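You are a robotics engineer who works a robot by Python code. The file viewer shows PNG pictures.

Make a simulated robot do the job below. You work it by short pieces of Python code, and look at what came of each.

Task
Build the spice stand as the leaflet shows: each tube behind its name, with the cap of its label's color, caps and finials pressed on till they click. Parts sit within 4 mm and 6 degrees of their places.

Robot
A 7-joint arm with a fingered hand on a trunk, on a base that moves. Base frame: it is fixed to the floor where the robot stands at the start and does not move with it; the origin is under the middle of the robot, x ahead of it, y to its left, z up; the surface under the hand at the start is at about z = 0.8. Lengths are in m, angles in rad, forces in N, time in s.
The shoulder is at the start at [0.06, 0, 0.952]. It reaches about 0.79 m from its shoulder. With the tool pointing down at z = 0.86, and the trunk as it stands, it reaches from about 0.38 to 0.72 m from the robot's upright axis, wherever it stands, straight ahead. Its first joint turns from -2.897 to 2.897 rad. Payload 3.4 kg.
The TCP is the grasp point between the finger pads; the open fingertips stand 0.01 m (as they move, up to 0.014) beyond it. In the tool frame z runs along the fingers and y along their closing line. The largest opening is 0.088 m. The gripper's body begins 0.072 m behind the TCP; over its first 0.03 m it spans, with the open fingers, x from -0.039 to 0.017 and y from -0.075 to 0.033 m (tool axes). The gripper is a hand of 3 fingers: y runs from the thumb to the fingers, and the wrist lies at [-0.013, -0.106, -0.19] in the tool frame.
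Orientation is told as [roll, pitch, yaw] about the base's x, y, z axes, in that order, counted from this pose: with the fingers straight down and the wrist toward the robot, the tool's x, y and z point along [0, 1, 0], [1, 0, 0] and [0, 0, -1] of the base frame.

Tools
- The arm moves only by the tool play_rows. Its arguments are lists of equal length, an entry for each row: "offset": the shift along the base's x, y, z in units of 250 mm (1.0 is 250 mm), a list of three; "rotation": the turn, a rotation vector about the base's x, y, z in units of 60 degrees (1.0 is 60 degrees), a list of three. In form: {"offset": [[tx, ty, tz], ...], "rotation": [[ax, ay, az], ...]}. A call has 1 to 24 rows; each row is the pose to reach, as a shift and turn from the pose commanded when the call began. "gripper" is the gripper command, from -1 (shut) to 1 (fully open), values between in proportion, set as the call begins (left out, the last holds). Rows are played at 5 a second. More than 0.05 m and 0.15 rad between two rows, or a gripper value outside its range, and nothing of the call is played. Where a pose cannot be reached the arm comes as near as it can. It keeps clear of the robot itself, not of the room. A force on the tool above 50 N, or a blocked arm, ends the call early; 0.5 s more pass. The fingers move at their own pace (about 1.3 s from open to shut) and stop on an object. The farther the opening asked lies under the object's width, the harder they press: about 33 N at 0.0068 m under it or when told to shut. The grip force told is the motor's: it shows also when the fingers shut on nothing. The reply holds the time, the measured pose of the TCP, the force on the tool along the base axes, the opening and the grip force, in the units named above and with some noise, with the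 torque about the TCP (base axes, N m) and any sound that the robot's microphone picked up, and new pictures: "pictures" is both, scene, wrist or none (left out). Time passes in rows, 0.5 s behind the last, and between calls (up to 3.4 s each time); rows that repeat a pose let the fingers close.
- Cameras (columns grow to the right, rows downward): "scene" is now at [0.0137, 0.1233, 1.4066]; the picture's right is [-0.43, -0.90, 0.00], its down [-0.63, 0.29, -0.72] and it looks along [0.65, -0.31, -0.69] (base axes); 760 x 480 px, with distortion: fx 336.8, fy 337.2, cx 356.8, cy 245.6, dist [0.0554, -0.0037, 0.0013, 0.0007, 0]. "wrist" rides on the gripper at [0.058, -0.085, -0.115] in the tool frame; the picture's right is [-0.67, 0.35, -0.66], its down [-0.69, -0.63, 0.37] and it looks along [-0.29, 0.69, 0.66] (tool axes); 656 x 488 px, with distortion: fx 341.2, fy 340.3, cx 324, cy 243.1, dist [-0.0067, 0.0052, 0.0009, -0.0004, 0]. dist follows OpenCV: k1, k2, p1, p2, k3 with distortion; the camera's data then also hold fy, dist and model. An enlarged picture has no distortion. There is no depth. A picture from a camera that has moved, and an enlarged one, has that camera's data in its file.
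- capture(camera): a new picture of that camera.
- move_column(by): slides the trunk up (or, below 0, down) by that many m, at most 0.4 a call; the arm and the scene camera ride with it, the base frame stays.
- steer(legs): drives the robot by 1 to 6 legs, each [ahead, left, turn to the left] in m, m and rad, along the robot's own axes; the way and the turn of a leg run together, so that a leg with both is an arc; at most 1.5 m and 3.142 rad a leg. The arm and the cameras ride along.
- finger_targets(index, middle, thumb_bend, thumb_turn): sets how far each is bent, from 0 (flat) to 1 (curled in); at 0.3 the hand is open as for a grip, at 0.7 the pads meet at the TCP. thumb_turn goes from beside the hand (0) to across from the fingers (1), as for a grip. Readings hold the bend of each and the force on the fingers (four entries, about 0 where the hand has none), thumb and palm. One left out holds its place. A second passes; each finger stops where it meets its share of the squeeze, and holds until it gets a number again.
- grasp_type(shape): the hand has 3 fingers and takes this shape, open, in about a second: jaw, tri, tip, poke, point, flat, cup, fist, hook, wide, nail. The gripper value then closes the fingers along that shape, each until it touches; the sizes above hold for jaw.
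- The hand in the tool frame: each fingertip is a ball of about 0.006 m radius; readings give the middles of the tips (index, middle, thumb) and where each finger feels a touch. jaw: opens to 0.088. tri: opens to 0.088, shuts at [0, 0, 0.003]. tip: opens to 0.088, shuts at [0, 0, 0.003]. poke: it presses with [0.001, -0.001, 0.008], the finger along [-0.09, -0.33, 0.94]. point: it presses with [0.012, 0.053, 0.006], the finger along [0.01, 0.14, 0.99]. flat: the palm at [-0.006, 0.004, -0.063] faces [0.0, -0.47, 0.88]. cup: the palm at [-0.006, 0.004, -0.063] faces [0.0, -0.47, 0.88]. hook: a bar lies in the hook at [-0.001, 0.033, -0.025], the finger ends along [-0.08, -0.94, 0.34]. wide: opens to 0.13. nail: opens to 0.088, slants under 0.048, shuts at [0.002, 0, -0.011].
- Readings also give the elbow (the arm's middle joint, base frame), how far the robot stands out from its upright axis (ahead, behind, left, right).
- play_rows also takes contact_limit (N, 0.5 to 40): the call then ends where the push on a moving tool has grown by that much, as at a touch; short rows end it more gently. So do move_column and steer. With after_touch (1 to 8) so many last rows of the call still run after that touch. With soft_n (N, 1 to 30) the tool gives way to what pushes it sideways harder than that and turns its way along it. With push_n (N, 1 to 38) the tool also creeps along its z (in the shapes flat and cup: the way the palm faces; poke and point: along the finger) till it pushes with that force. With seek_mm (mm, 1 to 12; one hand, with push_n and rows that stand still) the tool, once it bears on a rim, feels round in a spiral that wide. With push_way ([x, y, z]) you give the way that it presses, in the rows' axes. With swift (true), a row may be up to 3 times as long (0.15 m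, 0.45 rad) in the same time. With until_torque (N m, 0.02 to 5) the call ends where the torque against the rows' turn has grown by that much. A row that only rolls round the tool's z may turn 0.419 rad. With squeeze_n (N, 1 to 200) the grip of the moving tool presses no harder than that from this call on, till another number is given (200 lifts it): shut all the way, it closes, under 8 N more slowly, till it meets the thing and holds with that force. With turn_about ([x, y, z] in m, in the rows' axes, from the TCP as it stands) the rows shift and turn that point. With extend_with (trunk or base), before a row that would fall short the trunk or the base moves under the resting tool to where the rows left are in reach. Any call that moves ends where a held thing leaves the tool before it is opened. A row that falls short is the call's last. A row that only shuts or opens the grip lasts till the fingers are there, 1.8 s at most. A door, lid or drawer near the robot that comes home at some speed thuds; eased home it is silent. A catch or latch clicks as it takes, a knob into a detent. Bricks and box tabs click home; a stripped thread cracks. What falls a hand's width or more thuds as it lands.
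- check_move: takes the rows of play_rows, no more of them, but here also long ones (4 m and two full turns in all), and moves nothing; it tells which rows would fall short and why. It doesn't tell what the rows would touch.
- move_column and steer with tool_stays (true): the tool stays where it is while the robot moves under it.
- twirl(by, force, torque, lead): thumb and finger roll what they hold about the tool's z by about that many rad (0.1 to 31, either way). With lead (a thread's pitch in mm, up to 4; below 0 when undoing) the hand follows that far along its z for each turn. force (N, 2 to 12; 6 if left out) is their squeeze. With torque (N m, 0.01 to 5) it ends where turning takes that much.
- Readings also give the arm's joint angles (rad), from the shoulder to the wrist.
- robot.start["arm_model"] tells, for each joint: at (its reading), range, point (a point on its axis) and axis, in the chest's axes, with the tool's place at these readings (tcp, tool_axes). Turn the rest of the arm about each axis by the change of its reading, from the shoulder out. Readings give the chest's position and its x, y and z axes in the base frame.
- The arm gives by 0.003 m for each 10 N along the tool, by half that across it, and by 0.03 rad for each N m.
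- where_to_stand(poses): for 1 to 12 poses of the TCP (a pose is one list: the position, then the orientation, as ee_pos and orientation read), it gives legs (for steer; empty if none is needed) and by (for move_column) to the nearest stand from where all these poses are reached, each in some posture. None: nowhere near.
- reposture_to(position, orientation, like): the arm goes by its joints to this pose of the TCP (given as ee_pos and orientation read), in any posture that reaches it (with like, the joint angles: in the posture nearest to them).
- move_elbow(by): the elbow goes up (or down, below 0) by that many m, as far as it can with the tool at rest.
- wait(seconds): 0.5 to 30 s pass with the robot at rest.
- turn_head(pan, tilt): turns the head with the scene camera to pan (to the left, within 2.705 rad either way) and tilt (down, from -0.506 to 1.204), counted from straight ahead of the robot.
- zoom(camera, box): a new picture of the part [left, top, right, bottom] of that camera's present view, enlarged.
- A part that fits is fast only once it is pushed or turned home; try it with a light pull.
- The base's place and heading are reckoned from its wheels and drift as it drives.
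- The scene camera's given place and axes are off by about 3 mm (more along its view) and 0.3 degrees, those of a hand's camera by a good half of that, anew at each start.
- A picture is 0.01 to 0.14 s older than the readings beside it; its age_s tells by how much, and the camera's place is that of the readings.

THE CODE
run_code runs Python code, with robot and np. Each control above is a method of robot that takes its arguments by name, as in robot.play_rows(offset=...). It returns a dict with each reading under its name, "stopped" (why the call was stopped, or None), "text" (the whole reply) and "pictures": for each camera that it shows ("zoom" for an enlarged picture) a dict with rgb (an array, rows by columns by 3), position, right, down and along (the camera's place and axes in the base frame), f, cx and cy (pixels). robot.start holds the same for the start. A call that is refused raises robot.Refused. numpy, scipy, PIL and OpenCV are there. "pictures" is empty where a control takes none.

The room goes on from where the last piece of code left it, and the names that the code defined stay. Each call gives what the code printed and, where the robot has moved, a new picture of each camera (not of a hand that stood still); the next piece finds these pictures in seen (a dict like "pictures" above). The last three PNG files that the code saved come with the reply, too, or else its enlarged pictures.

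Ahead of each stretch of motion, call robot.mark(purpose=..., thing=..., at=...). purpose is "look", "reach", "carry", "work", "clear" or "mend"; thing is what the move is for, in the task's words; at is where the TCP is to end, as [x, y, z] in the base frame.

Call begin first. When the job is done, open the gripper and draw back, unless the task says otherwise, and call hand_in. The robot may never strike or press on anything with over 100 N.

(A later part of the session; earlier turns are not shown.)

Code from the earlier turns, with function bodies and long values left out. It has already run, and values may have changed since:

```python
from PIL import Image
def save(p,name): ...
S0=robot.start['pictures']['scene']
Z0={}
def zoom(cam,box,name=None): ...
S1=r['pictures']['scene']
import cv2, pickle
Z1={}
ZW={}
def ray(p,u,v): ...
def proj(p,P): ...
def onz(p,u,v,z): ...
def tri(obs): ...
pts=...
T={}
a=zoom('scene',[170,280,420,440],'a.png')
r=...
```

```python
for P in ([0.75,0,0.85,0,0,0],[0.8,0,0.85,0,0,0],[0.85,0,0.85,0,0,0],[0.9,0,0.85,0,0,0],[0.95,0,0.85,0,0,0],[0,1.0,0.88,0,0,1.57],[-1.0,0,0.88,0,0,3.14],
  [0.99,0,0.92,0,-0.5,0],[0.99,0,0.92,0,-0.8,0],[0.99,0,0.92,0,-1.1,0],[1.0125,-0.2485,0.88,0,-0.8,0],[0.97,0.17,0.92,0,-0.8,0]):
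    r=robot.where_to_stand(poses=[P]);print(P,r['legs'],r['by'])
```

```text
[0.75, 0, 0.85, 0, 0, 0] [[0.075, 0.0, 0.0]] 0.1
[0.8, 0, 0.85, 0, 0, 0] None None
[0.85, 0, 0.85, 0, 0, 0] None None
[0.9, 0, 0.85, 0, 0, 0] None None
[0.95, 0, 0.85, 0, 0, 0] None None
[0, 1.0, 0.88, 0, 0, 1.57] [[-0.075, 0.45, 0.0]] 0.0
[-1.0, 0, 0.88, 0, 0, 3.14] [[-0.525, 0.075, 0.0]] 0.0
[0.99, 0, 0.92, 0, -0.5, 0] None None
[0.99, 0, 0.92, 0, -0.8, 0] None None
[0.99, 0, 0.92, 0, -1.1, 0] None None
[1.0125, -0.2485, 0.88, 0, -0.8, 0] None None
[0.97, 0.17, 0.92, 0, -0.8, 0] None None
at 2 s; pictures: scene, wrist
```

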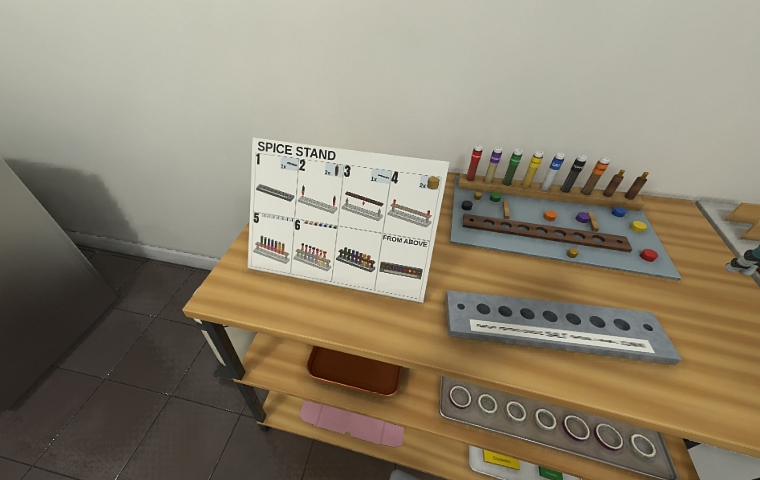

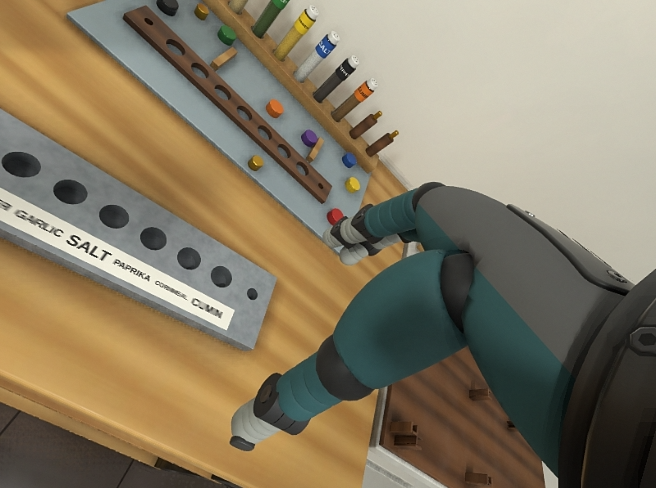

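```python
foot=onz(a,290,450,0.0);print('foot',foot)
c=onz(a,40,88,0.805);print('top corner',c)
def online(p,u,v,P0,dirv):
    # closest point on line P0+t*dirv to ray
    o,d=ray(p,u,v);A=np.stack([dirv,-d],1);t=np.linalg.lstsq(A,o-P0,rcond=None)[0]
    return P0+t[0]*np.array(dirv),np.linalg.norm(P0+t[0]*np.array(dirv)-o-t[1]*d)
for nm,(u,v) in {'mid':(191,298),'bot':(263,425),'legtop':(93,119),'legmid':(216,302),'legbot':(283,428)}.items():
    print(nm,[onz(a,u,v,z).round(3) for z in (0.05,0.1,0.15,0.2,0.3,0.45,0.5,0.55,0.77)])
for uv in [(300,480),(375,437),(435,408)]:
    print(uv,[onz(S0,*uv,z).round(3) for z in (0.15,0.2,0.25,0.3,0.35)])
from scipy.spatial.transform import Rotation as Rot
AM=robot.start['arm_model']
def fk(q,full=False):
    R=np.eye(3);t=np.zeros(3);pts=[]
    for i in range(7):
        ax=np.array(AM['axis'][i]);ax=ax/np.linalg.norm(ax);p=np.array(AM['point'][i])
        pts.append(R@p+t)
        Ri=Rot.from_rotvec(ax*(q[i]-AM['at'][i])).as_matrix()
        t=R@(p-Ri@p)+t;R=R@Ri
    P=R@np.array(AM['tcp'])+t;A=R@np.array(AM['tool_axes']).T
    return (P,A,np.array(pts)) if full else (P,A)
from scipy.optimize import minimize
best=minimize(lambda q:-fk(q)[0][0],[0,1.4,0,0.3,0,0.1,0],bounds=AM['range']);print(best.x,fk(best.x))
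zoom('scene',[330,420,620,480],'c.png')
```

```text
foot [0.3277 0.6699 0.    ]
top corner [0.2959 0.6837 0.805 ]
mid [array([0.437, 0.878, 0.05 ]), array([0.422, 0.853, 0.1  ]), array([0.406, 0.827, 0.15 ]), array([0.391, 0.802, 0.2  ]), array([0.36 , 0.751, 0.3  ]), array([0.313, 0.674, 0.45 ]), array([0.298, 0.649, 0.5  ]), array([0.282, 0.623, 0.55 ]), array([0.214, 0.511, 0.77 ])]
bot [array([0.33 , 0.699, 0.05 ]), array([0.319, 0.68 , 0.1  ]), array([0.307, 0.661, 0.15 ]), array([0.296, 0.643, 0.2  ]), array([0.272, 0.605, 0.3  ]), array([0.238, 0.548, 0.45 ]), array([0.226, 0.529, 0.5  ]), array([0.215, 0.51 , 0.55 ]), array([0.164, 0.427, 0.77 ])]
legtop [array([0.627, 1.19 , 0.05 ]), array([0.605, 1.153, 0.1  ]), array([0.582, 1.116, 0.15 ]), array([0.56 , 1.079, 0.2  ]), array([0.515, 1.005, 0.3  ]), array([0.447, 0.894, 0.45 ]), array([0.425, 0.857, 0.5  ]), array([0.402, 0.82 , 0.55 ]), array([0.303, 0.657, 0.77 ])]
legmid [array([0.444, 0.843, 0.05 ]), array([0.428, 0.819, 0.1  ]), array([0.412, 0.795, 0.15 ]), array([0.397, 0.771, 0.2  ]), array([0.365, 0.722, 0.3  ]), array([0.318, 0.65 , 0.45 ]), array([0.302, 0.626, 0.5  ]), array([0.286, 0.601, 0.55 ]), array([0.217, 0.495, 0.77 ])]
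legbot [array([0.336, 0.674, 0.05 ]), array([0.324, 0.656, 0.1  ]), array([0.312, 0.638, 0.15 ]), array([0.3 , 0.62, 0.2 ]), array([0.277, 0.584, 0.3  ]), array([0.242, 0.53 , 0.45 ]), array([0.23 , 0.512, 0.5  ]), array([0.218, 0.494, 0.55 ]), array([0.166, 0.415, 0.77 ])]
(300, 480) [array([0.334, 0.166, 0.15 ]), array([0.322, 0.164, 0.2  ]), array([0.309, 0.163, 0.25 ]), array([0.296, 0.161, 0.3  ]), array([0.283, 0.159, 0.35 ])]
(375, 437) [array([ 0.339, -0.097,  0.15 ]), array([ 0.326, -0.088,  0.2  ]), array([ 0.313, -0.079,  0.25 ]), array([ 0.3  , -0.071,  0.3  ]), array([ 0.287, -0.062,  0.35 ])]
(435, 408) [array([ 0.331, -0.333,  0.15 ]), array([ 0.318, -0.314,  0.2  ]), array([ 0.305, -0.296,  0.25 ]), array([ 0.293, -0.278,  0.3  ]), array([ 0.28, -0.26,  0.35])]
[-0.0005  1.4394 -0.0047  0.2405  0.2092 -0.2541 -0.2493] (array([ 0.8534, -0.0004,  0.0003]), array([[ 0.0582,  0.4865,  0.8717],
       [ 0.9974,  0.0096, -0.0719],
       [-0.0434,  0.8736, -0.4847]]))
at 2 s; pictures: c.png
```

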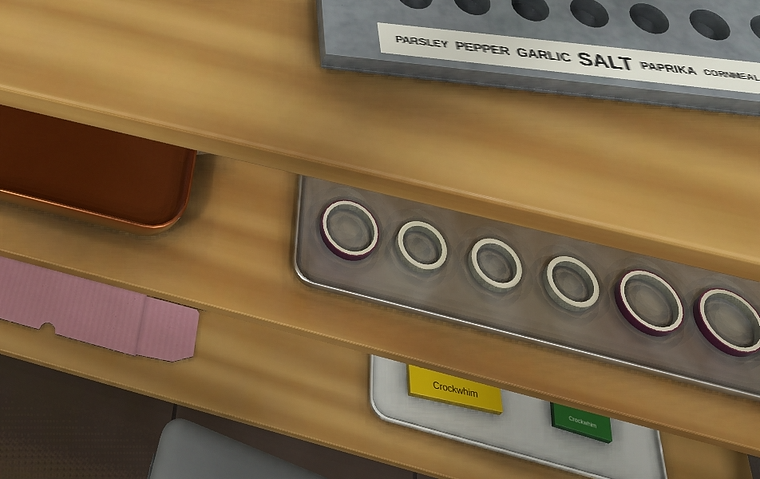

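```python
c=zoom('scene',[370,440,470,480],'c.png')
cc=robot.zoom(camera='scene',box=[330,420,620,480])['pictures']['zoom']
for uv in [(158,440),(148,478),(182,419),(320,478)]:
    print(uv,[onz(cc,*uv,z).round(3) for z in (0.15,0.2,0.25,0.3,0.35,0.4,0.45)])
print('low shelf edge',[[onz(cc,*uv,z).round(3) for z in (0.1,0.12,0.14)] for uv in [(0,356),(450,478)]])
print('mid shelf edge',[[onz(cc,*uv,z).round(3) for z in (0.43,0.45,0.47)] for uv in [(0,255),(760,455)]])
print('top edge',[[onz(cc,*uv,z).round(3) for z in (0.8,0.805,0.81)] for uv in [(0,88),(760,262)]])
print('wall floor',[onz(S1,*uv,0).round(3) for uv in [(120,252),(210,270)]])
im=Image.fromarray(S0['rgb']).crop((280,370,480,480)).resize((1000,550),Image.LANCZOS);im.save('b.png')
```

```text
(158, 440) [array([0.311, 0.188, 0.15 ]), array([0.3  , 0.188, 0.2  ]), array([0.288, 0.188, 0.25 ]), array([0.276, 0.188, 0.3  ]), array([0.264, 0.187, 0.35 ]), array([0.253, 0.187, 0.4  ]), array([0.241, 0.187, 0.45 ])]
(148, 478) [array([0.272, 0.188, 0.15 ]), array([0.262, 0.188, 0.2  ]), array([0.252, 0.188, 0.25 ]), array([0.242, 0.188, 0.3  ]), array([0.232, 0.188, 0.35 ]), array([0.221, 0.188, 0.4  ]), array([0.211, 0.188, 0.45 ])]
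(182, 419) [array([0.341, 0.167, 0.15 ]), array([0.328, 0.168, 0.2  ]), array([0.316, 0.169, 0.25 ]), array([0.303, 0.169, 0.3  ]), array([0.29, 0.17, 0.35]), array([0.277, 0.171, 0.4  ]), array([0.264, 0.172, 0.45 ])]
(320, 478) [array([0.339, 0.005, 0.15 ]), array([0.326, 0.012, 0.2  ]), array([0.314, 0.019, 0.25 ]), array([0.301, 0.027, 0.3  ]), array([0.288, 0.034, 0.35 ]), array([0.275, 0.041, 0.4  ]), array([0.262, 0.048, 0.45 ])]
low shelf edge [[array([0.342, 0.403, 0.1  ]), array([0.337, 0.4  , 0.12 ]), array([0.332, 0.397, 0.14 ])], [array([ 0.405, -0.146,  0.1  ]), array([ 0.399, -0.141,  0.12 ]), array([ 0.393, -0.136,  0.14 ])]]
mid shelf edge [[array([0.346, 0.386, 0.43 ]), array([0.339, 0.382, 0.45 ]), array([0.332, 0.378, 0.47 ])], [array([ 0.42 , -0.322,  0.43 ]), array([ 0.412, -0.311,  0.45 ]), array([ 0.403, -0.301,  0.47 ])]]
top edge [[array([0.33 , 0.358, 0.8  ]), array([0.328, 0.356, 0.805]), array([0.325, 0.355, 0.81 ])], [array([ 0.383, -0.146,  0.8  ]), array([ 0.38 , -0.143,  0.805]), array([ 0.377, -0.14 ,  0.81 ])]]
wall floor [array([0.877, 1.96 , 0.   ]), array([0.933, 1.391, 0.   ])]
at 2 s; pictures: c.png, b.png
```

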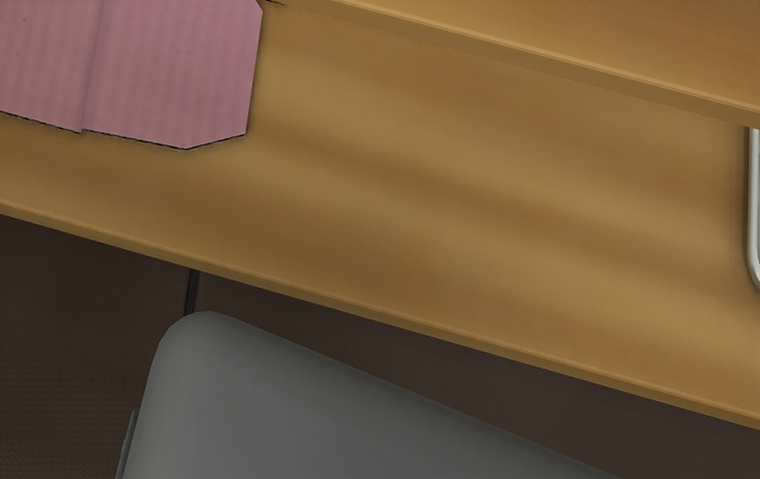

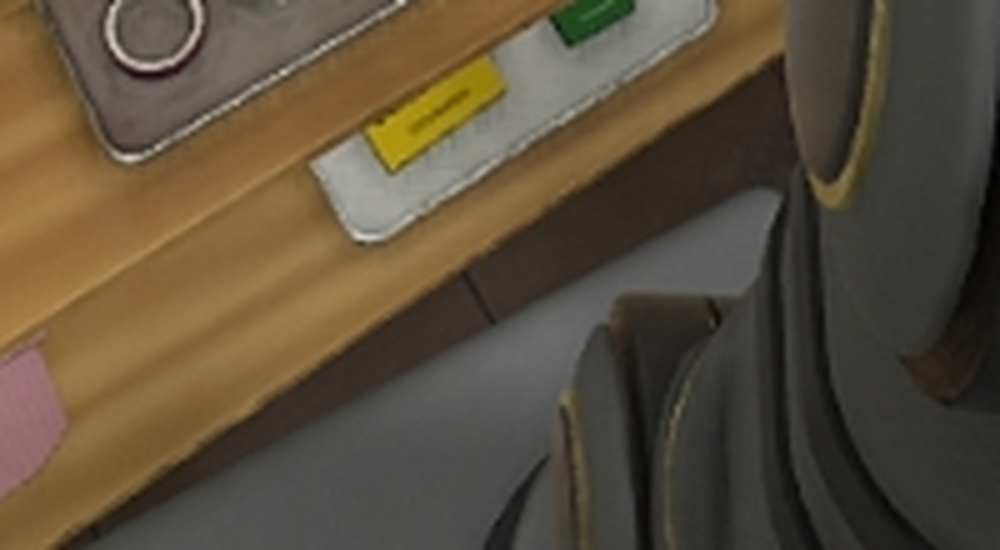

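```python
robot.mark(purpose='look',thing='room between base and table, and the parts',at=[0.4239,-0.1607,1.0713])
r=robot.turn_head(pan=-0.1,tilt=0.93)
S2=r['pictures']['scene'];print({k:v for k,v in S2.items() if k!='rgb'});print(r['stands out'])
Z2a=zoom('scene',[280,330,520,480],'a.png')
Z2b=zoom('scene',[400,300,640,450],'b.png')
```

```text
{'position': array([0.0128, 0.1512, 1.3937]), 'right': array([-0.0966, -0.9953,  0.0003]), 'down': array([-0.7968,  0.0772, -0.5993]), 'along': array([ 0.5965, -0.0581, -0.8005]), 'f': 336.8, 'cx': 356.8, 'cy': 245.6, 'fy': 337.2, 'dist': array([ 0.0554, -0.0037,  0.0013,  0.0007,  0.    ]), 'model': 'radial', 'age_s': 0.029}
[0.488, 0.245, 0.237, 0.237]
at 3 s; pictures: scene, wrist, a.png, b.png
```

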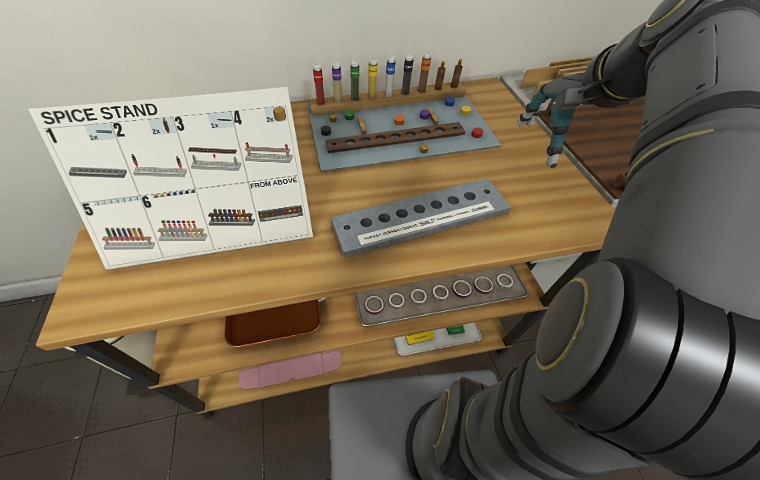

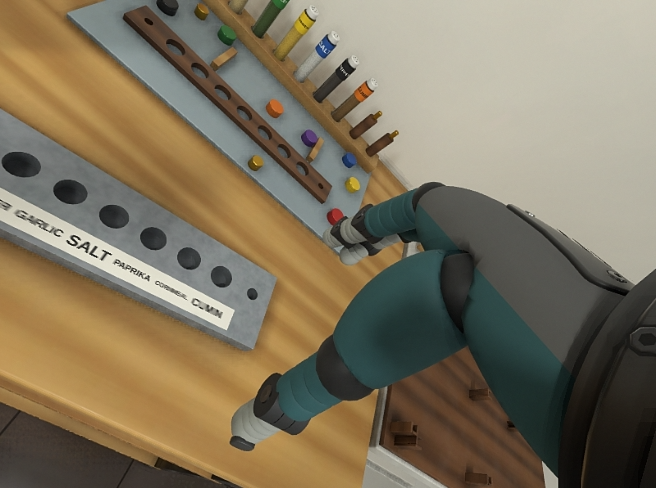

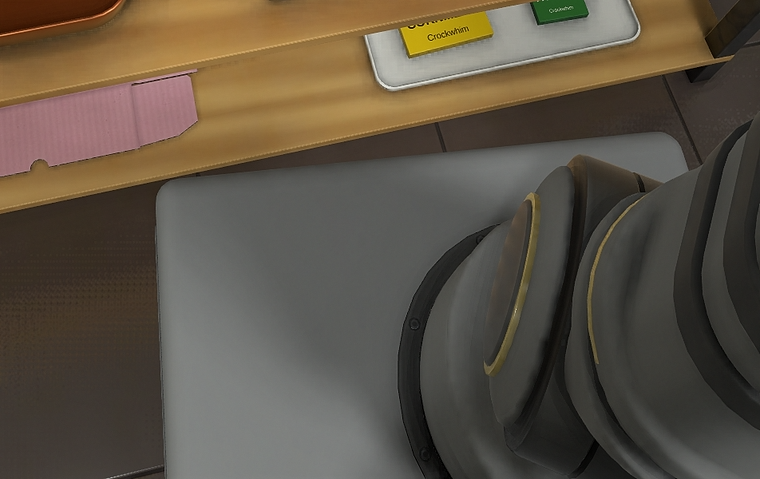

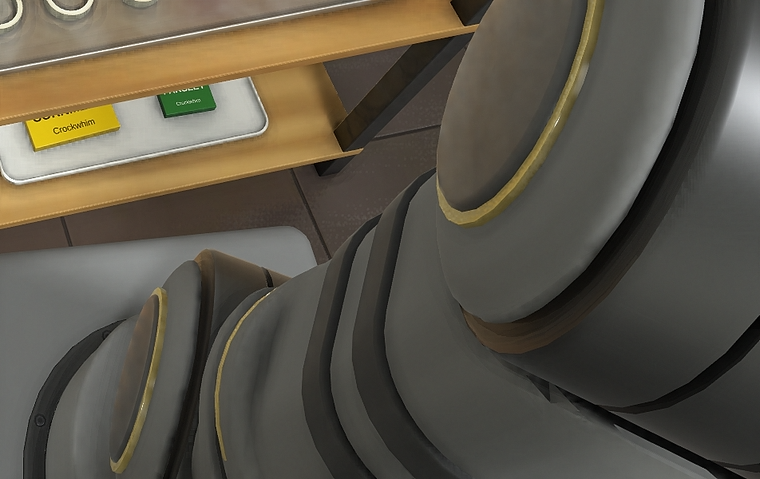

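```python
for z in (0.2,0.3,0.4,0.45,0.5,0.55,0.6,0.65,0.7):
    print(z,'L',onz(Z2a,156,220,z),onz(Z2a,165,470,z),'R',onz(Z2a,686,165,z),'F',onz(Z2a,200,175,z),onz(Z2a,640,133,z))
print('right leg foot',onz(Z2b,321,175,0),'low corner',[onz(Z2b,362,149,z) for z in (0.1,0.12,0.14)],'mid corner',[onz(Z2b,481,24,z) for z in (0.43,0.45,0.47)])
Z2c=zoom('scene',[20,300,260,450],'a.png')
Z2d=zoom('scene',[480,190,640,320],'b.png')
```

```text
0.2 L [0.2944 0.2162 0.2   ] [0.0786 0.2182 0.2   ] R [ 0.2948 -0.349   0.2   ] F [0.3346 0.1676 0.2   ] [ 0.3322 -0.3107  0.2   ]
0.3 L [0.2708 0.2108 0.3   ] [0.0731 0.2126 0.3   ] R [ 0.2712 -0.3071  0.3   ] F [0.3077 0.1662 0.3   ] [ 0.3055 -0.272   0.3   ]
0.4 L [0.2472 0.2053 0.4   ] [0.0676 0.207  0.4   ] R [ 0.2476 -0.2652  0.4   ] F [0.2807 0.1649 0.4   ] [ 0.2787 -0.2333  0.4   ]
0.45 L [0.2354 0.2026 0.45  ] [0.0648 0.2042 0.45  ] R [ 0.2358 -0.2442  0.45  ] F [0.2672 0.1642 0.45  ] [ 0.2653 -0.214   0.45  ]
0.5 L [0.2236 0.1999 0.5   ] [0.062  0.2014 0.5   ] R [ 0.224  -0.2233  0.5   ] F [0.2538 0.1635 0.5   ] [ 0.252  -0.1946  0.5   ]
0.55 L [0.2118 0.1971 0.55  ] [0.0593 0.1986 0.55  ] R [ 0.2121 -0.2023  0.55  ] F [0.2403 0.1628 0.55  ] [ 0.2386 -0.1753  0.55  ]
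0.6 L [0.2    0.1944 0.6   ] [0.0565 0.1957 0.6   ] R [ 0.2003 -0.1814  0.6   ] F [0.2268 0.1621 0.6   ] [ 0.2252 -0.1559  0.6   ]
0.65 L [0.1882 0.1917 0.65  ] [0.0538 0.1929 0.65  ] R [ 0.1885 -0.1604  0.65  ] F [0.2133 0.1614 0.65  ] [ 0.2118 -0.1366  0.65  ]
0.7 L [0.1764 0.189  0.7   ] [0.051  0.1901 0.7   ] R [ 0.1767 -0.1395  0.7   ] F [0.1998 0.1607 0.7   ] [ 0.1984 -0.1172  0.7   ]
right leg foot [ 0.4436 -0.4769  0.    ] low corner [array([ 0.4389, -0.4924,  0.1   ]), array([ 0.4323, -0.4824,  0.12  ]), array([ 0.4257, -0.4725,  0.14  ])] mid corner [array([ 0.4399, -0.4892,  0.43  ]), array([ 0.4311, -0.4759,  0.45  ]), array([ 0.4222, -0.4626,  0.47  ])]
at 3 s; pictures: a.png, b.png
```

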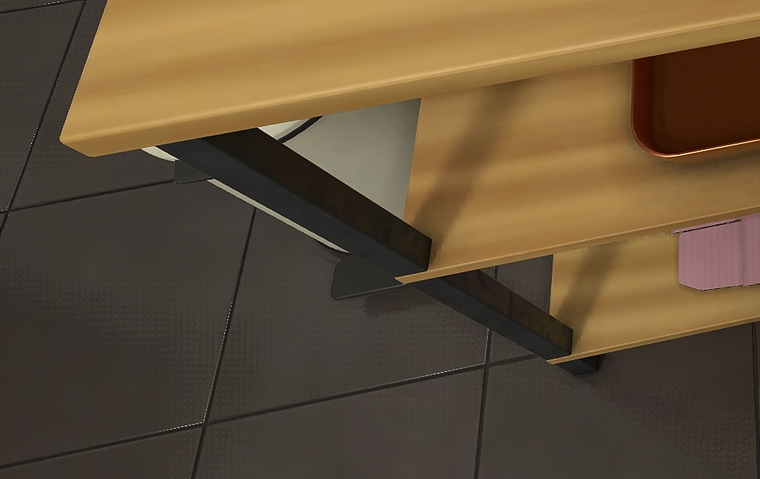

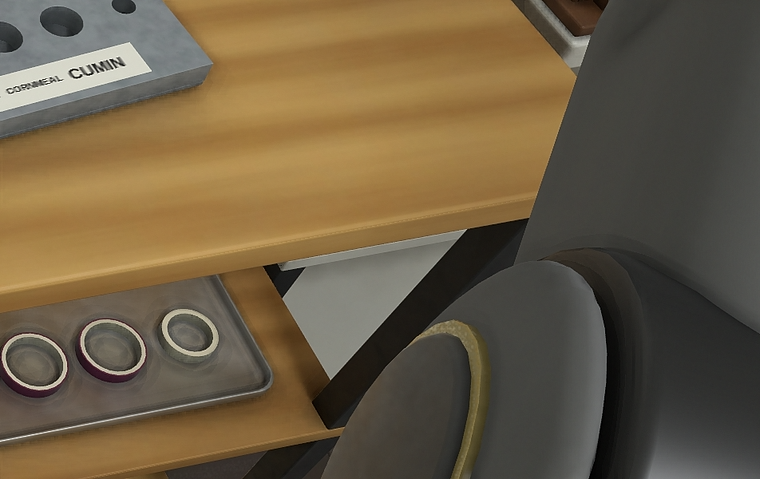

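```python
import time
t0=time.time()
for y in (0.6,0.45,0.3,0.15,0,-0.15,-0.3,-0.45):
    out=[]
    for x in (0.70,0.75,0.78,0.82):
        r=robot.where_to_stand(poses=[[x,y,0.86,0,0,0]]);out.append((x,r['legs'],r['by']))
    print(y,out,round(time.time()-t0))
```

```text
0.6 [(0.7, [[0.0, 0.525, 0.0]], 0.1), (0.75, None, None), (0.78, None, None), (0.82, None, None)] 3
0.45 [(0.7, [[0.075, 0.15, 0.0]], 0.1), (0.75, None, None), (0.78, None, None), (0.82, None, None)] 6
0.3 [(0.7, [[0.075, 0.15, 0.0]], 0.1), (0.75, [[0.075, 0.15, 0.0]], 0.1), (0.78, None, None), (0.82, None, None)] 8
0.15 [(0.7, [[0.075, 0.075, 0.0]], 0.1), (0.75, [[0.075, 0.075, 0.0]], 0.1), (0.78, [[0.075, 0.075, 0.0]], 0.1), (0.82, None, None)] 11
0 [(0.7, [[0.075, 0.0, 0.0]], 0.1), (0.75, [[0.075, 0.0, 0.0]], 0.1), (0.78, [[0.075, 0.0, 0.0]], 0.1), (0.82, None, None)] 14
-0.15 [(0.7, [[0.075, -0.15, 0.0]], 0.1), (0.75, [[0.075, -0.15, 0.0]], 0.1), (0.78, [[0.075, -0.15, 0.0]], 0.1), (0.82, None, None)] 17
-0.3 [(0.7, [[0.075, -0.3, 0.0]], 0.1), (0.75, [[0.15, -0.45, 0.0], [0.0, 0.0, 0.262]], 0.0), (0.78, [[0.15, -0.45, 0.0], [0.0, 0.0, 0.262]], 0.1), (0.82, [[0.15, -0.45, 0.0], [0.0, 0.0, 0.262]], 0.1)] 20
-0.45 [(0.7, [[0.075, -0.45, 0.0]], 0.1), (0.75, [[0.15, -0.525, 0.0]], 0.0), (0.78, [[0.15, -0.525, 0.0]], 0.1), (0.82, [[0.3, -0.75, 0.0]], 0.1)] 22
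at 3 s; pictures: scene, wrist
```

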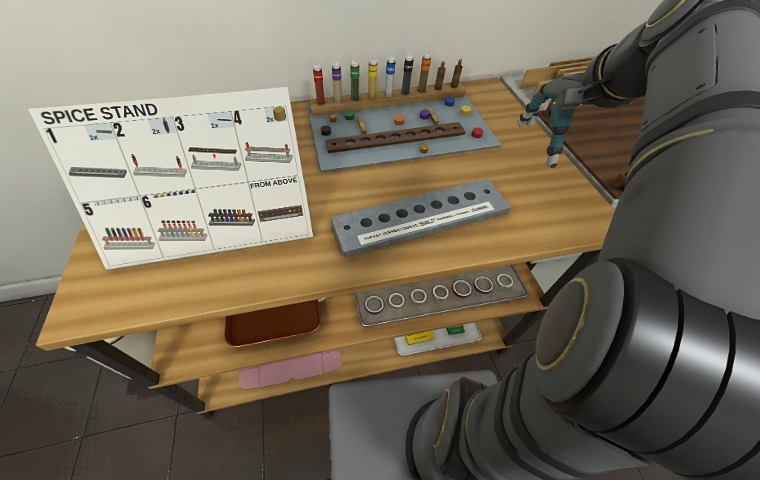

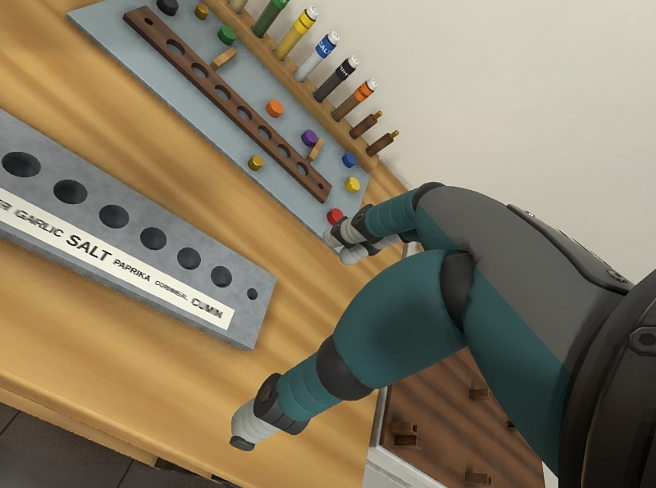

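```python
ring=[(498,225),(455,245),(420,282),(402,335),(398,390),(403,440),(415,478)]
for z in (0.5,0.56,0.6,0.65,0.7,0.75,0.8):
    P=np.array([onz(Z2a,u,v,z)[:2] for u,v in ring]);A=np.c_[2*P,np.ones(len(P))];s=np.linalg.lstsq(A,(P**2).sum(1),rcond=None)[0]
    print(z,s[:2],np.sqrt(s[2]+s[0]**2+s[1]**2))
for z in (0.75,0.78,0.8):
    print(z,'white front',onz(S0,600,166,z),onz(S0,728,107,z),'left',onz(S0,370,139,z),onz(S2,612,200,z))
print('table right',onz(S2,608,205,0.805),onz(S2,500,80,0.805))
Z2e=zoom('scene',[300,45,480,160],'a.png')
Z2f=zoom('scene',[480,50,660,220],'b.png')
```

```text
0.5 [ 0.0775 -0.0832] 0.11942194256891335
0.56 [ 0.0731 -0.0674] 0.11140435662940933
0.6 [ 0.0702 -0.0569] 0.10605929933640644
0.65 [ 0.0666 -0.0438] 0.09937797772015335
0.7 [ 0.063  -0.0307] 0.09269665610389986
0.75 [ 0.0594 -0.0176] 0.08601533448764644
0.8 [ 0.0558 -0.0045] 0.07933401287139308
0.75 white front [ 0.638  -1.1399  0.75  ] [ 0.7419 -2.0516  0.75  ] left [ 1.1947 -0.4936  0.75  ] [ 0.5757 -0.5626  0.75  ]
0.78 white front [ 0.6094 -1.0822  0.78  ] [ 0.7087 -1.9522  0.78  ] left [ 1.1407 -0.4654  0.78  ] [ 0.5494 -0.5294  0.78  ]
0.8 white front [ 0.5904 -1.0437  0.8   ] [ 0.6865 -1.886   0.8   ] left [ 1.1048 -0.4466  0.8   ] [ 0.5319 -0.5072  0.8   ]
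table right [ 0.5132 -0.4844  0.805 ] [ 1.0938 -0.4347  0.805 ]
at 3 s; pictures: a.png, b.png
```

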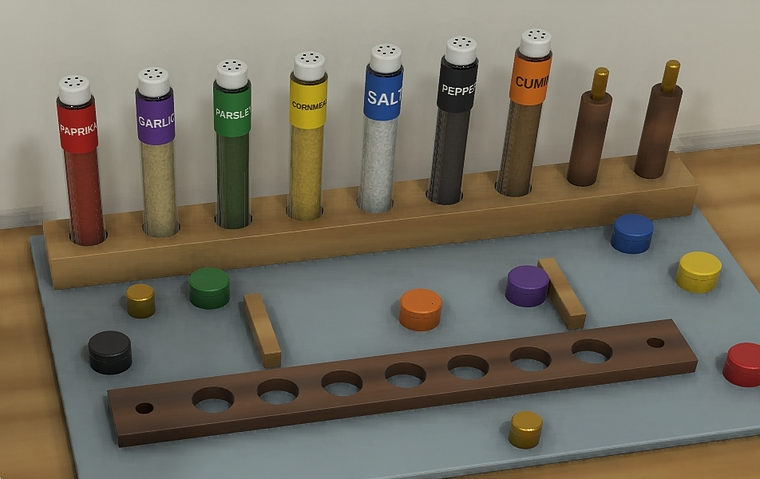

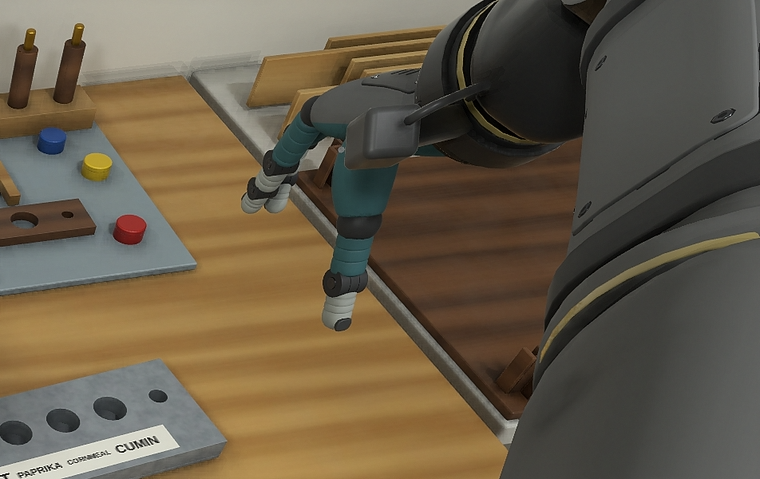

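```python
R0=np.array([[0,1,0],[1,0,0],[0,0,-1]],float)
def o2R(o): return Rot.from_euler('xyz',o).as_matrix()@R0
def R2o(R): return Rot.from_matrix(R@R0.T).as_euler('xyz')
def Rz(a): return Rot.from_rotvec([0,0,a]).as_matrix()
def Ry(a): return Rot.from_rotvec([0,a,0]).as_matrix()
def Rx(a): return Rot.from_rotvec([a,0,0]).as_matrix()
D=np.pi/180
WR=np.array([-0.0127,-0.1058,-0.190])
def side(az,el):
    # tool z points to azimuth az, el below the horizontal; closing line level, camera on top
    z=np.array([np.cos(az)*np.cos(el),np.sin(az)*np.cos(el),-np.sin(el)]);y=np.array([np.sin(az),-np.cos(az),0]);x=np.cross(y,z)
    return np.stack([x,y,z],1)
CP=np.array([0.4239,-0.1607,1.0713]);CR=R0.copy()
def rows(poses,P0=None,Rr=None):
    P0=CP if P0 is None else P0;Rr=CR if Rr is None else Rr
    return dict(offset=[((np.array(p)-P0)/0.25).tolist() for p,R in poses],rotation=[(Rot.from_matrix(R@Rr.T).as_rotvec()/(np.pi/3)).tolist() for p,R in poses])
Rs=side(29*D,8*D);print(Rs@WR,R2o(Rs))
ps=[([0.6,-0.08,1.0],side(29*D,40*D))]+[([x,0,0.935],Rs) for x in (0.8,0.83,0.84,0.845,0.85,0.852,0.855,0.86,0.87)]
r=robot.check_move(**rows(ps));print(r)
```

```text
[-0.2174  0.0005  0.0139] [ 1.4312  0.     -1.0647]
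{'stopped': None, 'text': 'would fall short: row 8, 9, 10 (row 8: the arm is stretched; short by 0.004 m and 0.0 rad; no clear posture reaches the last pose from here; it does with the base 0.1 m ahead and 0.0 to the left; with extend_with the robot looks for a place from which the rows are in reach)\nfingertips at the last pose, as now bent (base frame): [[0.897, -0.042, 0.94], [0.897, -0.043, 0.926], [0.848, 0.044, 0.935]]', 'would fall short': 'row 8, 9, 10 (row 8: the arm is stretched; short by 0.004 m and 0.0 rad; no clear posture reaches the last pose from here; it does with the base 0.1 m ahead and 0.0 to the left; with extend_with the robot looks for a place from which the rows are in reach)', 'fingertips at the last pose, as now bent (base frame)': [[0.897, -0.042, 0.94], [0.897, -0.043, 0.926], [0.848, 0.044, 0.935]], 'pictures': {}}
at 3 s; pictures: scene, wrist
```

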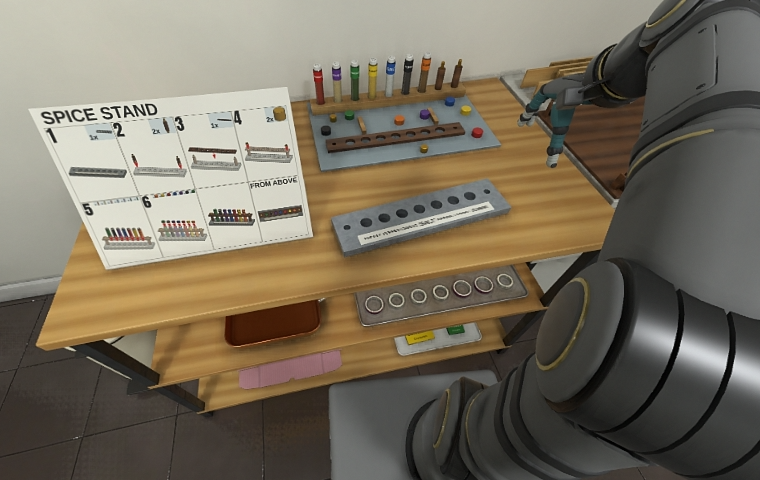

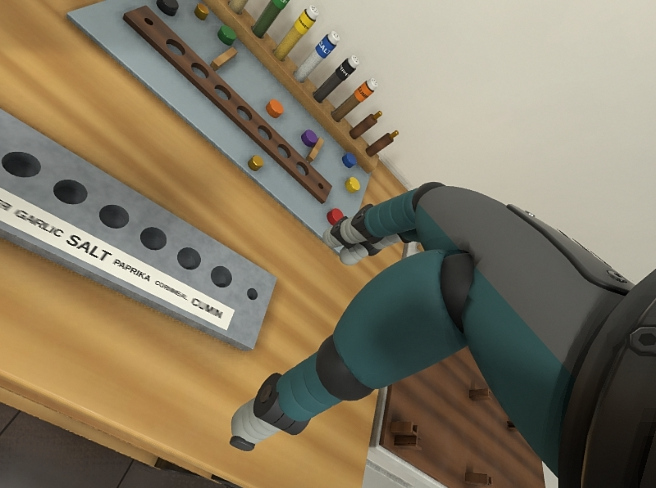

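```python
def grab(cam,boxes,tag):
    out={}
    for i,b in enumerate(boxes):
        out[i]=zoom(cam,b); Image.fromarray(out[i]['rgb']).save(f'/tmp/{tag}_{i}.png')
    return out
Z2=grab('scene',[[305,50,425,126],[385,45,505,121],[310,105,430,181],[390,95,510,171],[325,180,445,256],[405,165,525,241],[25,310,145,386],[130,360,250,436],[450,290,570,366]],'z2')
TH=5.95*D
def nm(P): P=np.array(P);return np.array([P[0]*np.cos(TH)+P[1]*np.sin(TH),-P[0]*np.sin(TH)+P[1]*np.cos(TH)]+list(P[2:]))
def xy(Q): Q=np.array(Q);return np.array([Q[0]*np.cos(TH)-Q[1]*np.sin(TH),Q[0]*np.sin(TH)+Q[1]*np.cos(TH)]+list(Q[2:]))
tgt=xy([0.108,-0.32]);al=(Rz(-TH/2)@np.r_[tgt,0])[:2];print(tgt,al)
robot.mark(purpose='reach',thing='post',at=(np.r_[tgt,0]+Rz(TH)@CP).tolist())
r=robot.steer(legs=[[al[0],al[1],TH]]);print(r['text'])
S3=r['pictures']['scene'];print({k:v for k,v in S3.items() if k!='rgb'})
```

```text
[ 0.1406 -0.3071] [ 0.1245 -0.314 ]
t: 5.1
ee_pos: [0.5798, -0.4268, 1.0724]
orientation: [-0.001, -0.002, 0.101]
force: [-0.2, 0.4, -0.2]
moment: [0.0, 0.01, 0.01]
finger_gap: 0.0877
finger_force: 0.0
shape: jaw
bend: [0.3, 0.3, 0.3, 0.97]
finger forces: [0.0, 0.1, 0.1, 0.0, 0.0, 0.1]
fingertips: [[0.0047, 0.0492, 0.0015], [-0.0085, 0.0501, 0.0034], [0.0001, -0.0497, 0.0011]]
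joint angles: [0.459, -0.12, -0.119, 1.649, 0.367, 1.08, -0.667]
elbow: [0.2031, -0.3068, 1.2156]
trunk travel left (down, up): [-0.425, 0.165]
robot x, y, heading: [0.1452, -0.3084, 0.107]
stands out: [0.488, 0.248, 0.271, 0.27]
chest position: [0.1417, -0.3095, 0.9516]
chest axes: [[0.9949, 0.1007, 0.0008], [-0.1007, 0.9949, -0.0008], [-0.0009, 0.0008, 1.0]]
head pan, tilt: [-0.096, 0.929]
{'position': array([ 0.1389, -0.1578,  1.3936]), 'right': array([ 0.0041, -1.    ,  0.0008]), 'down': array([-0.8004, -0.0037, -0.5994]), 'along': array([ 0.5994,  0.0019, -0.8004]), 'f': 336.8, 'cx': 356.8, 'cy': 245.6, 'fy': 337.2, 'dist': array([ 0.0554, -0.0037,  0.0013,  0.0007,  0.    ]), 'model': 'radial', 'age_s': 0.039}
at 5 s; pictures: scene, wrist, z2_6.png, z2_7.png, z2_8.png
```

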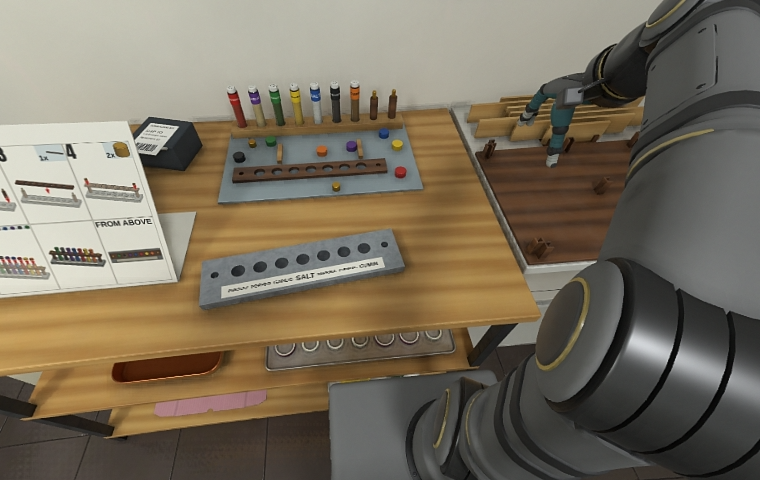

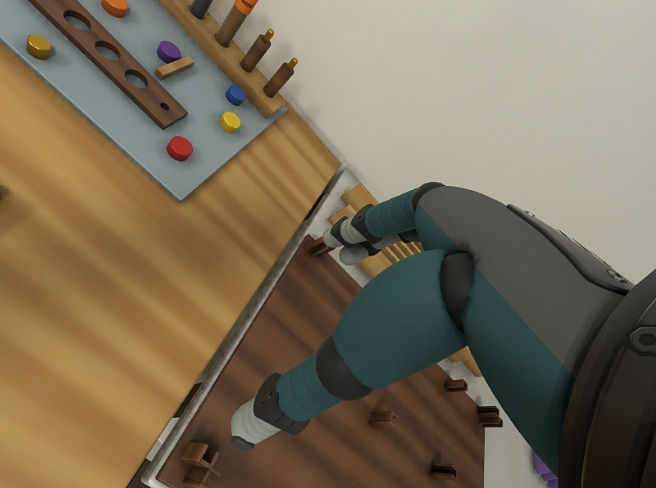

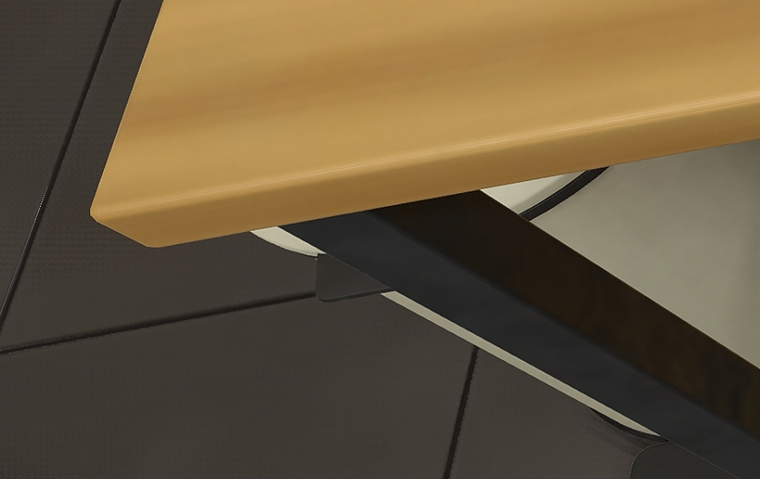

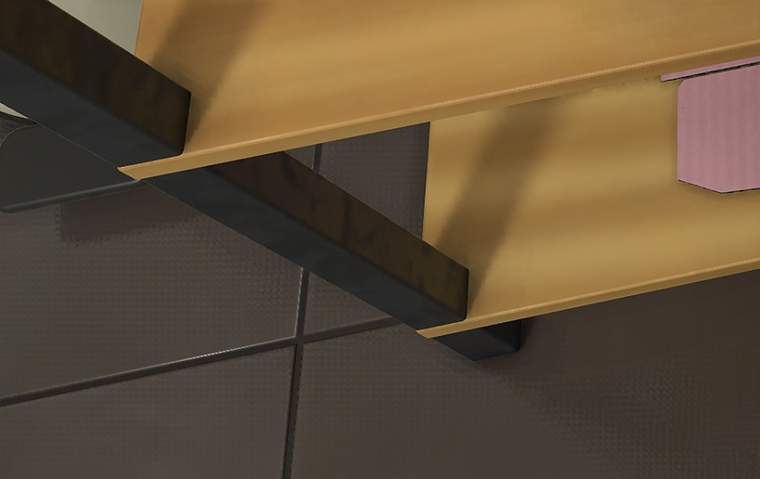

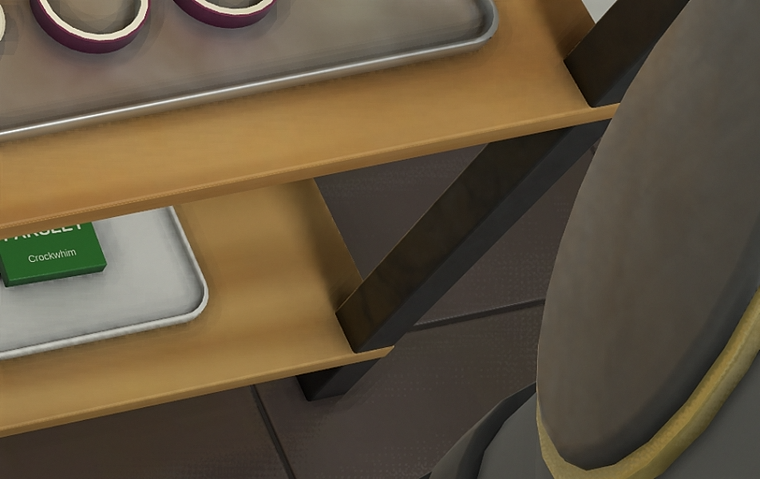

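```python
W3=seen['wrist']
Z3=grab('scene',[[220,75,340,151],[300,75,420,151],[215,130,335,206],[310,120,430,196],[190,240,310,316],[295,215,415,291],[0,380,140,468],[440,290,560,366],[220,360,340,436]],'z3')
ZW3=grab('wrist',[[200,0,320,90],[140,40,270,140],[100,90,250,210],[10,0,150,100]],'zw3')
robot.mark(purpose='look',thing='gap between base and shelves',at=r['ee_pos'])
r=robot.turn_head(pan=0.9,tilt=1.15);S4=r['pictures']['scene'];print({k:v for k,v in S4.items() if k!='rgb'},r['stands out'])
save(S4,'a.png')
```

```text
{'position': array([ 0.0973, -0.1084,  1.3787]), 'right': array([ 0.8427, -0.5383,  0.0007]), 'down': array([-0.4914, -0.7697, -0.4075]), 'along': array([ 0.2199,  0.3431, -0.9132]), 'f': 336.8, 'cx': 356.8, 'cy': 245.6, 'fy': 337.2, 'dist': array([ 0.0554, -0.0037,  0.0013,  0.0007,  0.    ]), 'model': 'radial', 'age_s': 0.048} [0.488, 0.248, 0.271, 0.27]
at 7 s; pictures: scene, wrist, zw3_2.png, zw3_3.png, a.png
```

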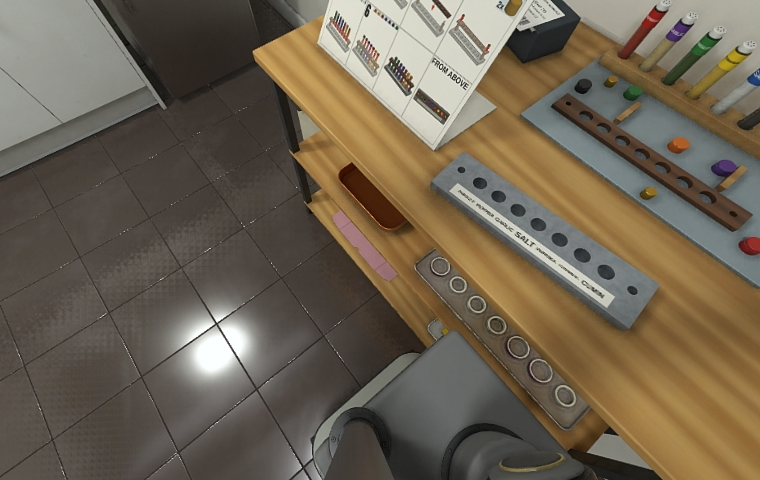

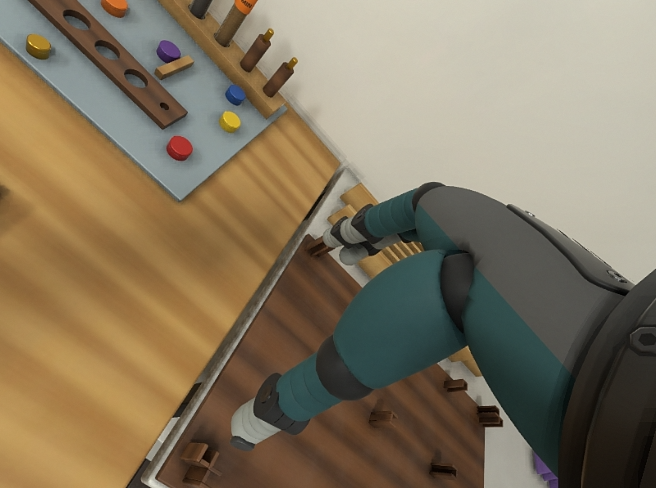

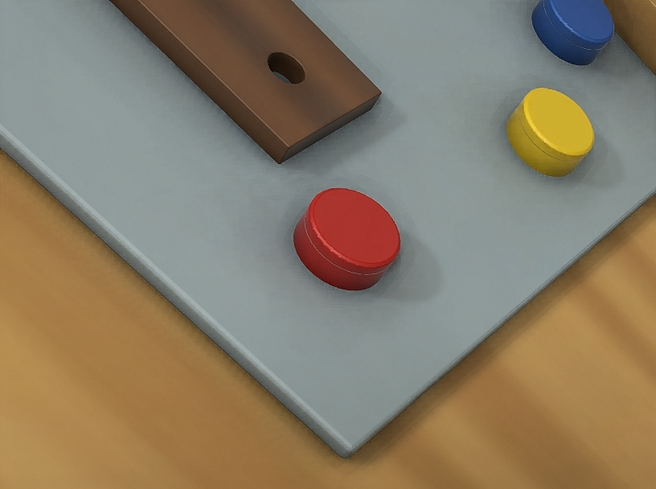

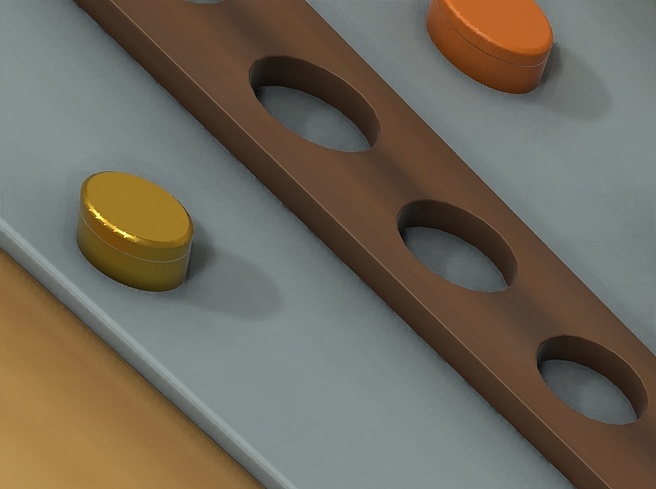

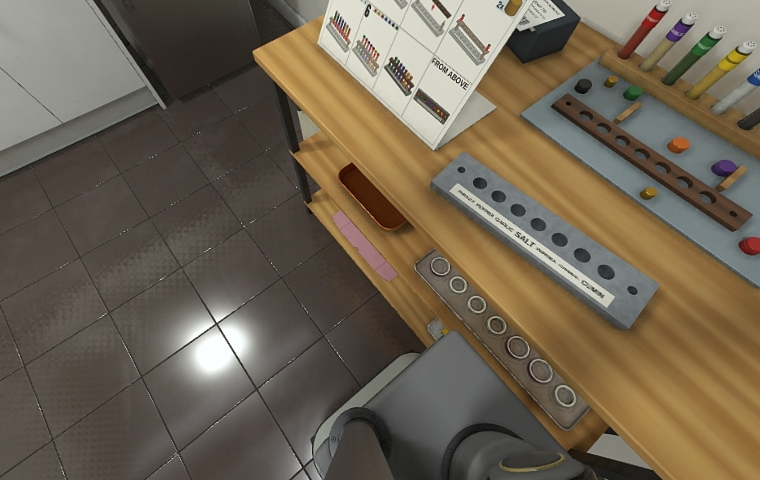

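```python
Z4=grab('scene',[[425,150,545,226],[545,255,665,331],[540,50,660,126],[640,150,760,226],[300,330,460,480],[360,300,480,376],[240,30,360,225]],'z4')
save(Z4[4],'a.png');save(Z4[5],'b.png');save(Z4[6],'c.png')
```

```text
at 7 s; pictures: a.png, b.png, c.png
```

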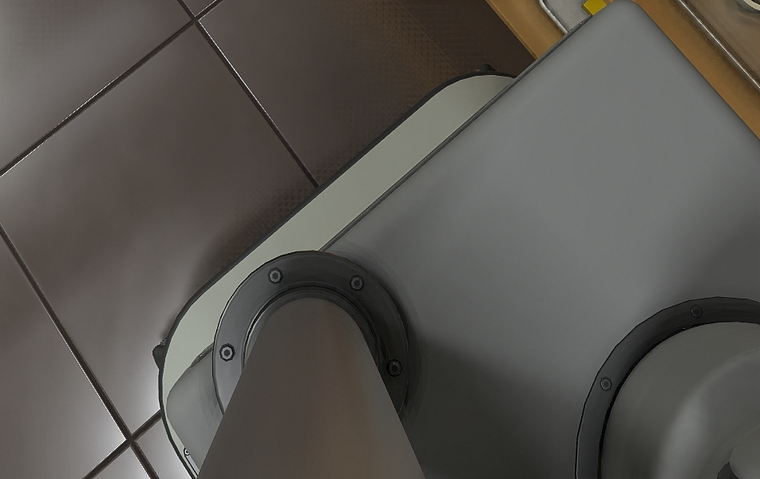

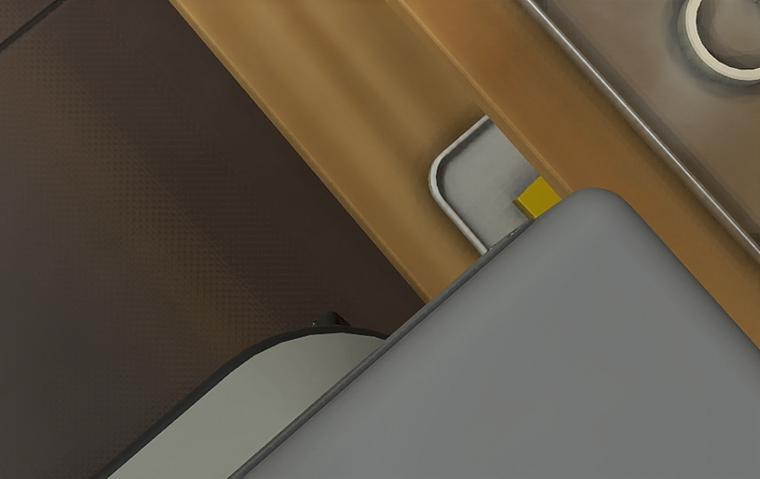

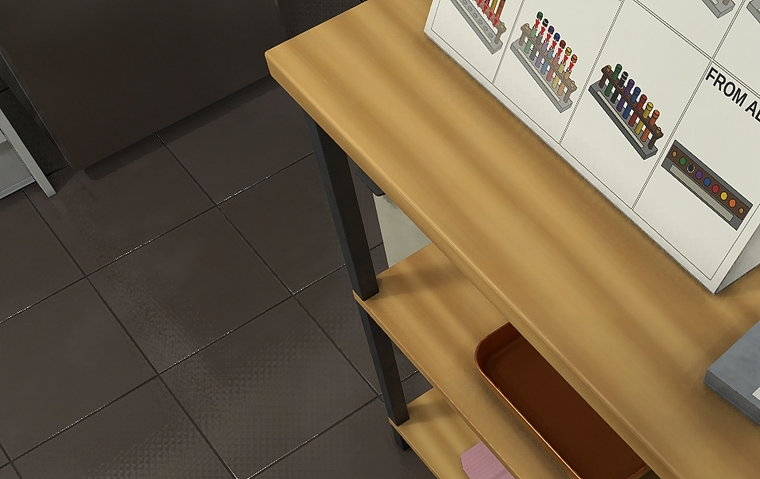

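```python
C3=np.array(r['chest position']);A3=np.array(r['chest axes']);h3=np.arctan2(A3[0][1],A3[0][0])
def rb(P): return Rz(-h3)@(np.array(P)-np.r_[C3[:2],0])
for z in (0.1,0.15,0.2,0.25,0.3,0.35):
    print(z,'side',rb(onz(Z4[4],300,205,z))[:2],rb(onz(Z4[4],420,100,z))[:2],'front end',rb(onz(Z4[5],388,334,z))[:2],rb(onz(Z4[5],330,325,z))[:2],'rear',rb(onz(Z4[4],163,420,z))[:2],rb(onz(Z4[4],190,476,z))[:2],'wheels',rb(onz(Z4[5],333,311,z))[:2],rb(onz(Z4[4],153,350,z))[:2])
for z in (0.1,0.12,0.14): print('low',z,rb(onz(Z4[5],168,0,z)),rb(onz(Z4[5],426,303,z)))
for z in (0.43,0.45,0.47): print('mid',z,rb(onz(Z4[5],385,0,z)),rb(onz(Z4[5],560,198,z)))
for k in (6,7,8): save(Z3[k],'abc'[k-6]+'.png')
```

```text
0.1 side [-0.0169  0.2194] [0.1506 0.2208] front end [0.2501 0.1749] [0.2273 0.1992] rear [-0.242   0.1508] [-0.2485  0.097 ] wheels [0.2339 0.2039] [-0.2151  0.2061]
0.15 side [-0.0172  0.2189] [0.1437 0.2202] front end [0.2393 0.1761] [0.2175 0.1994] rear [-0.2335  0.1529] [-0.2397  0.1012] wheels [0.2238 0.2039] [-0.2076  0.206 ]
0.2 side [-0.0175  0.2183] [0.1369 0.2196] front end [0.2286 0.1773] [0.2077 0.1997] rear [-0.225  0.155] [-0.2309  0.1054] wheels [0.2137 0.204 ] [-0.2001  0.206 ]
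0.25 side [-0.0178  0.2177] [0.1301 0.2189] front end [0.2179 0.1784] [0.1978 0.1999] rear [-0.2165  0.1571] [-0.2221  0.1096] wheels [0.2036 0.204 ] [-0.1927  0.2059]
0.3 side [-0.0181  0.2171] [0.1233 0.2183] front end [0.2072 0.1796] [0.188  0.2001] rear [-0.208   0.1592] [-0.2134  0.1138] wheels [0.1935 0.204 ] [-0.1852  0.2059]
0.35 side [-0.0183  0.2166] [0.1164 0.2177] front end [0.1965 0.1808] [0.1782 0.2003] rear [-0.1994  0.1614] [-0.2046  0.118 ] wheels [0.1835 0.2041] [-0.1777  0.2058]
low 0.1 [0.278  0.4021 0.1   ] [0.2789 0.174  0.1   ]
low 0.12 [0.2732 0.399  0.12  ] [0.2742 0.1745 0.12  ]
low 0.14 [0.2685 0.3959 0.14  ] [0.2694 0.1749 0.14  ]
mid 0.43 [0.277  0.2903 0.43  ] [0.2768 0.178  0.43  ]
mid 0.45 [0.2707 0.2885 0.45  ] [0.2705 0.1786 0.45  ]
mid 0.47 [0.2643 0.2867 0.47  ] [0.2641 0.1792 0.47  ]
at 7 s; pictures: a.png, b.png, c.png
```

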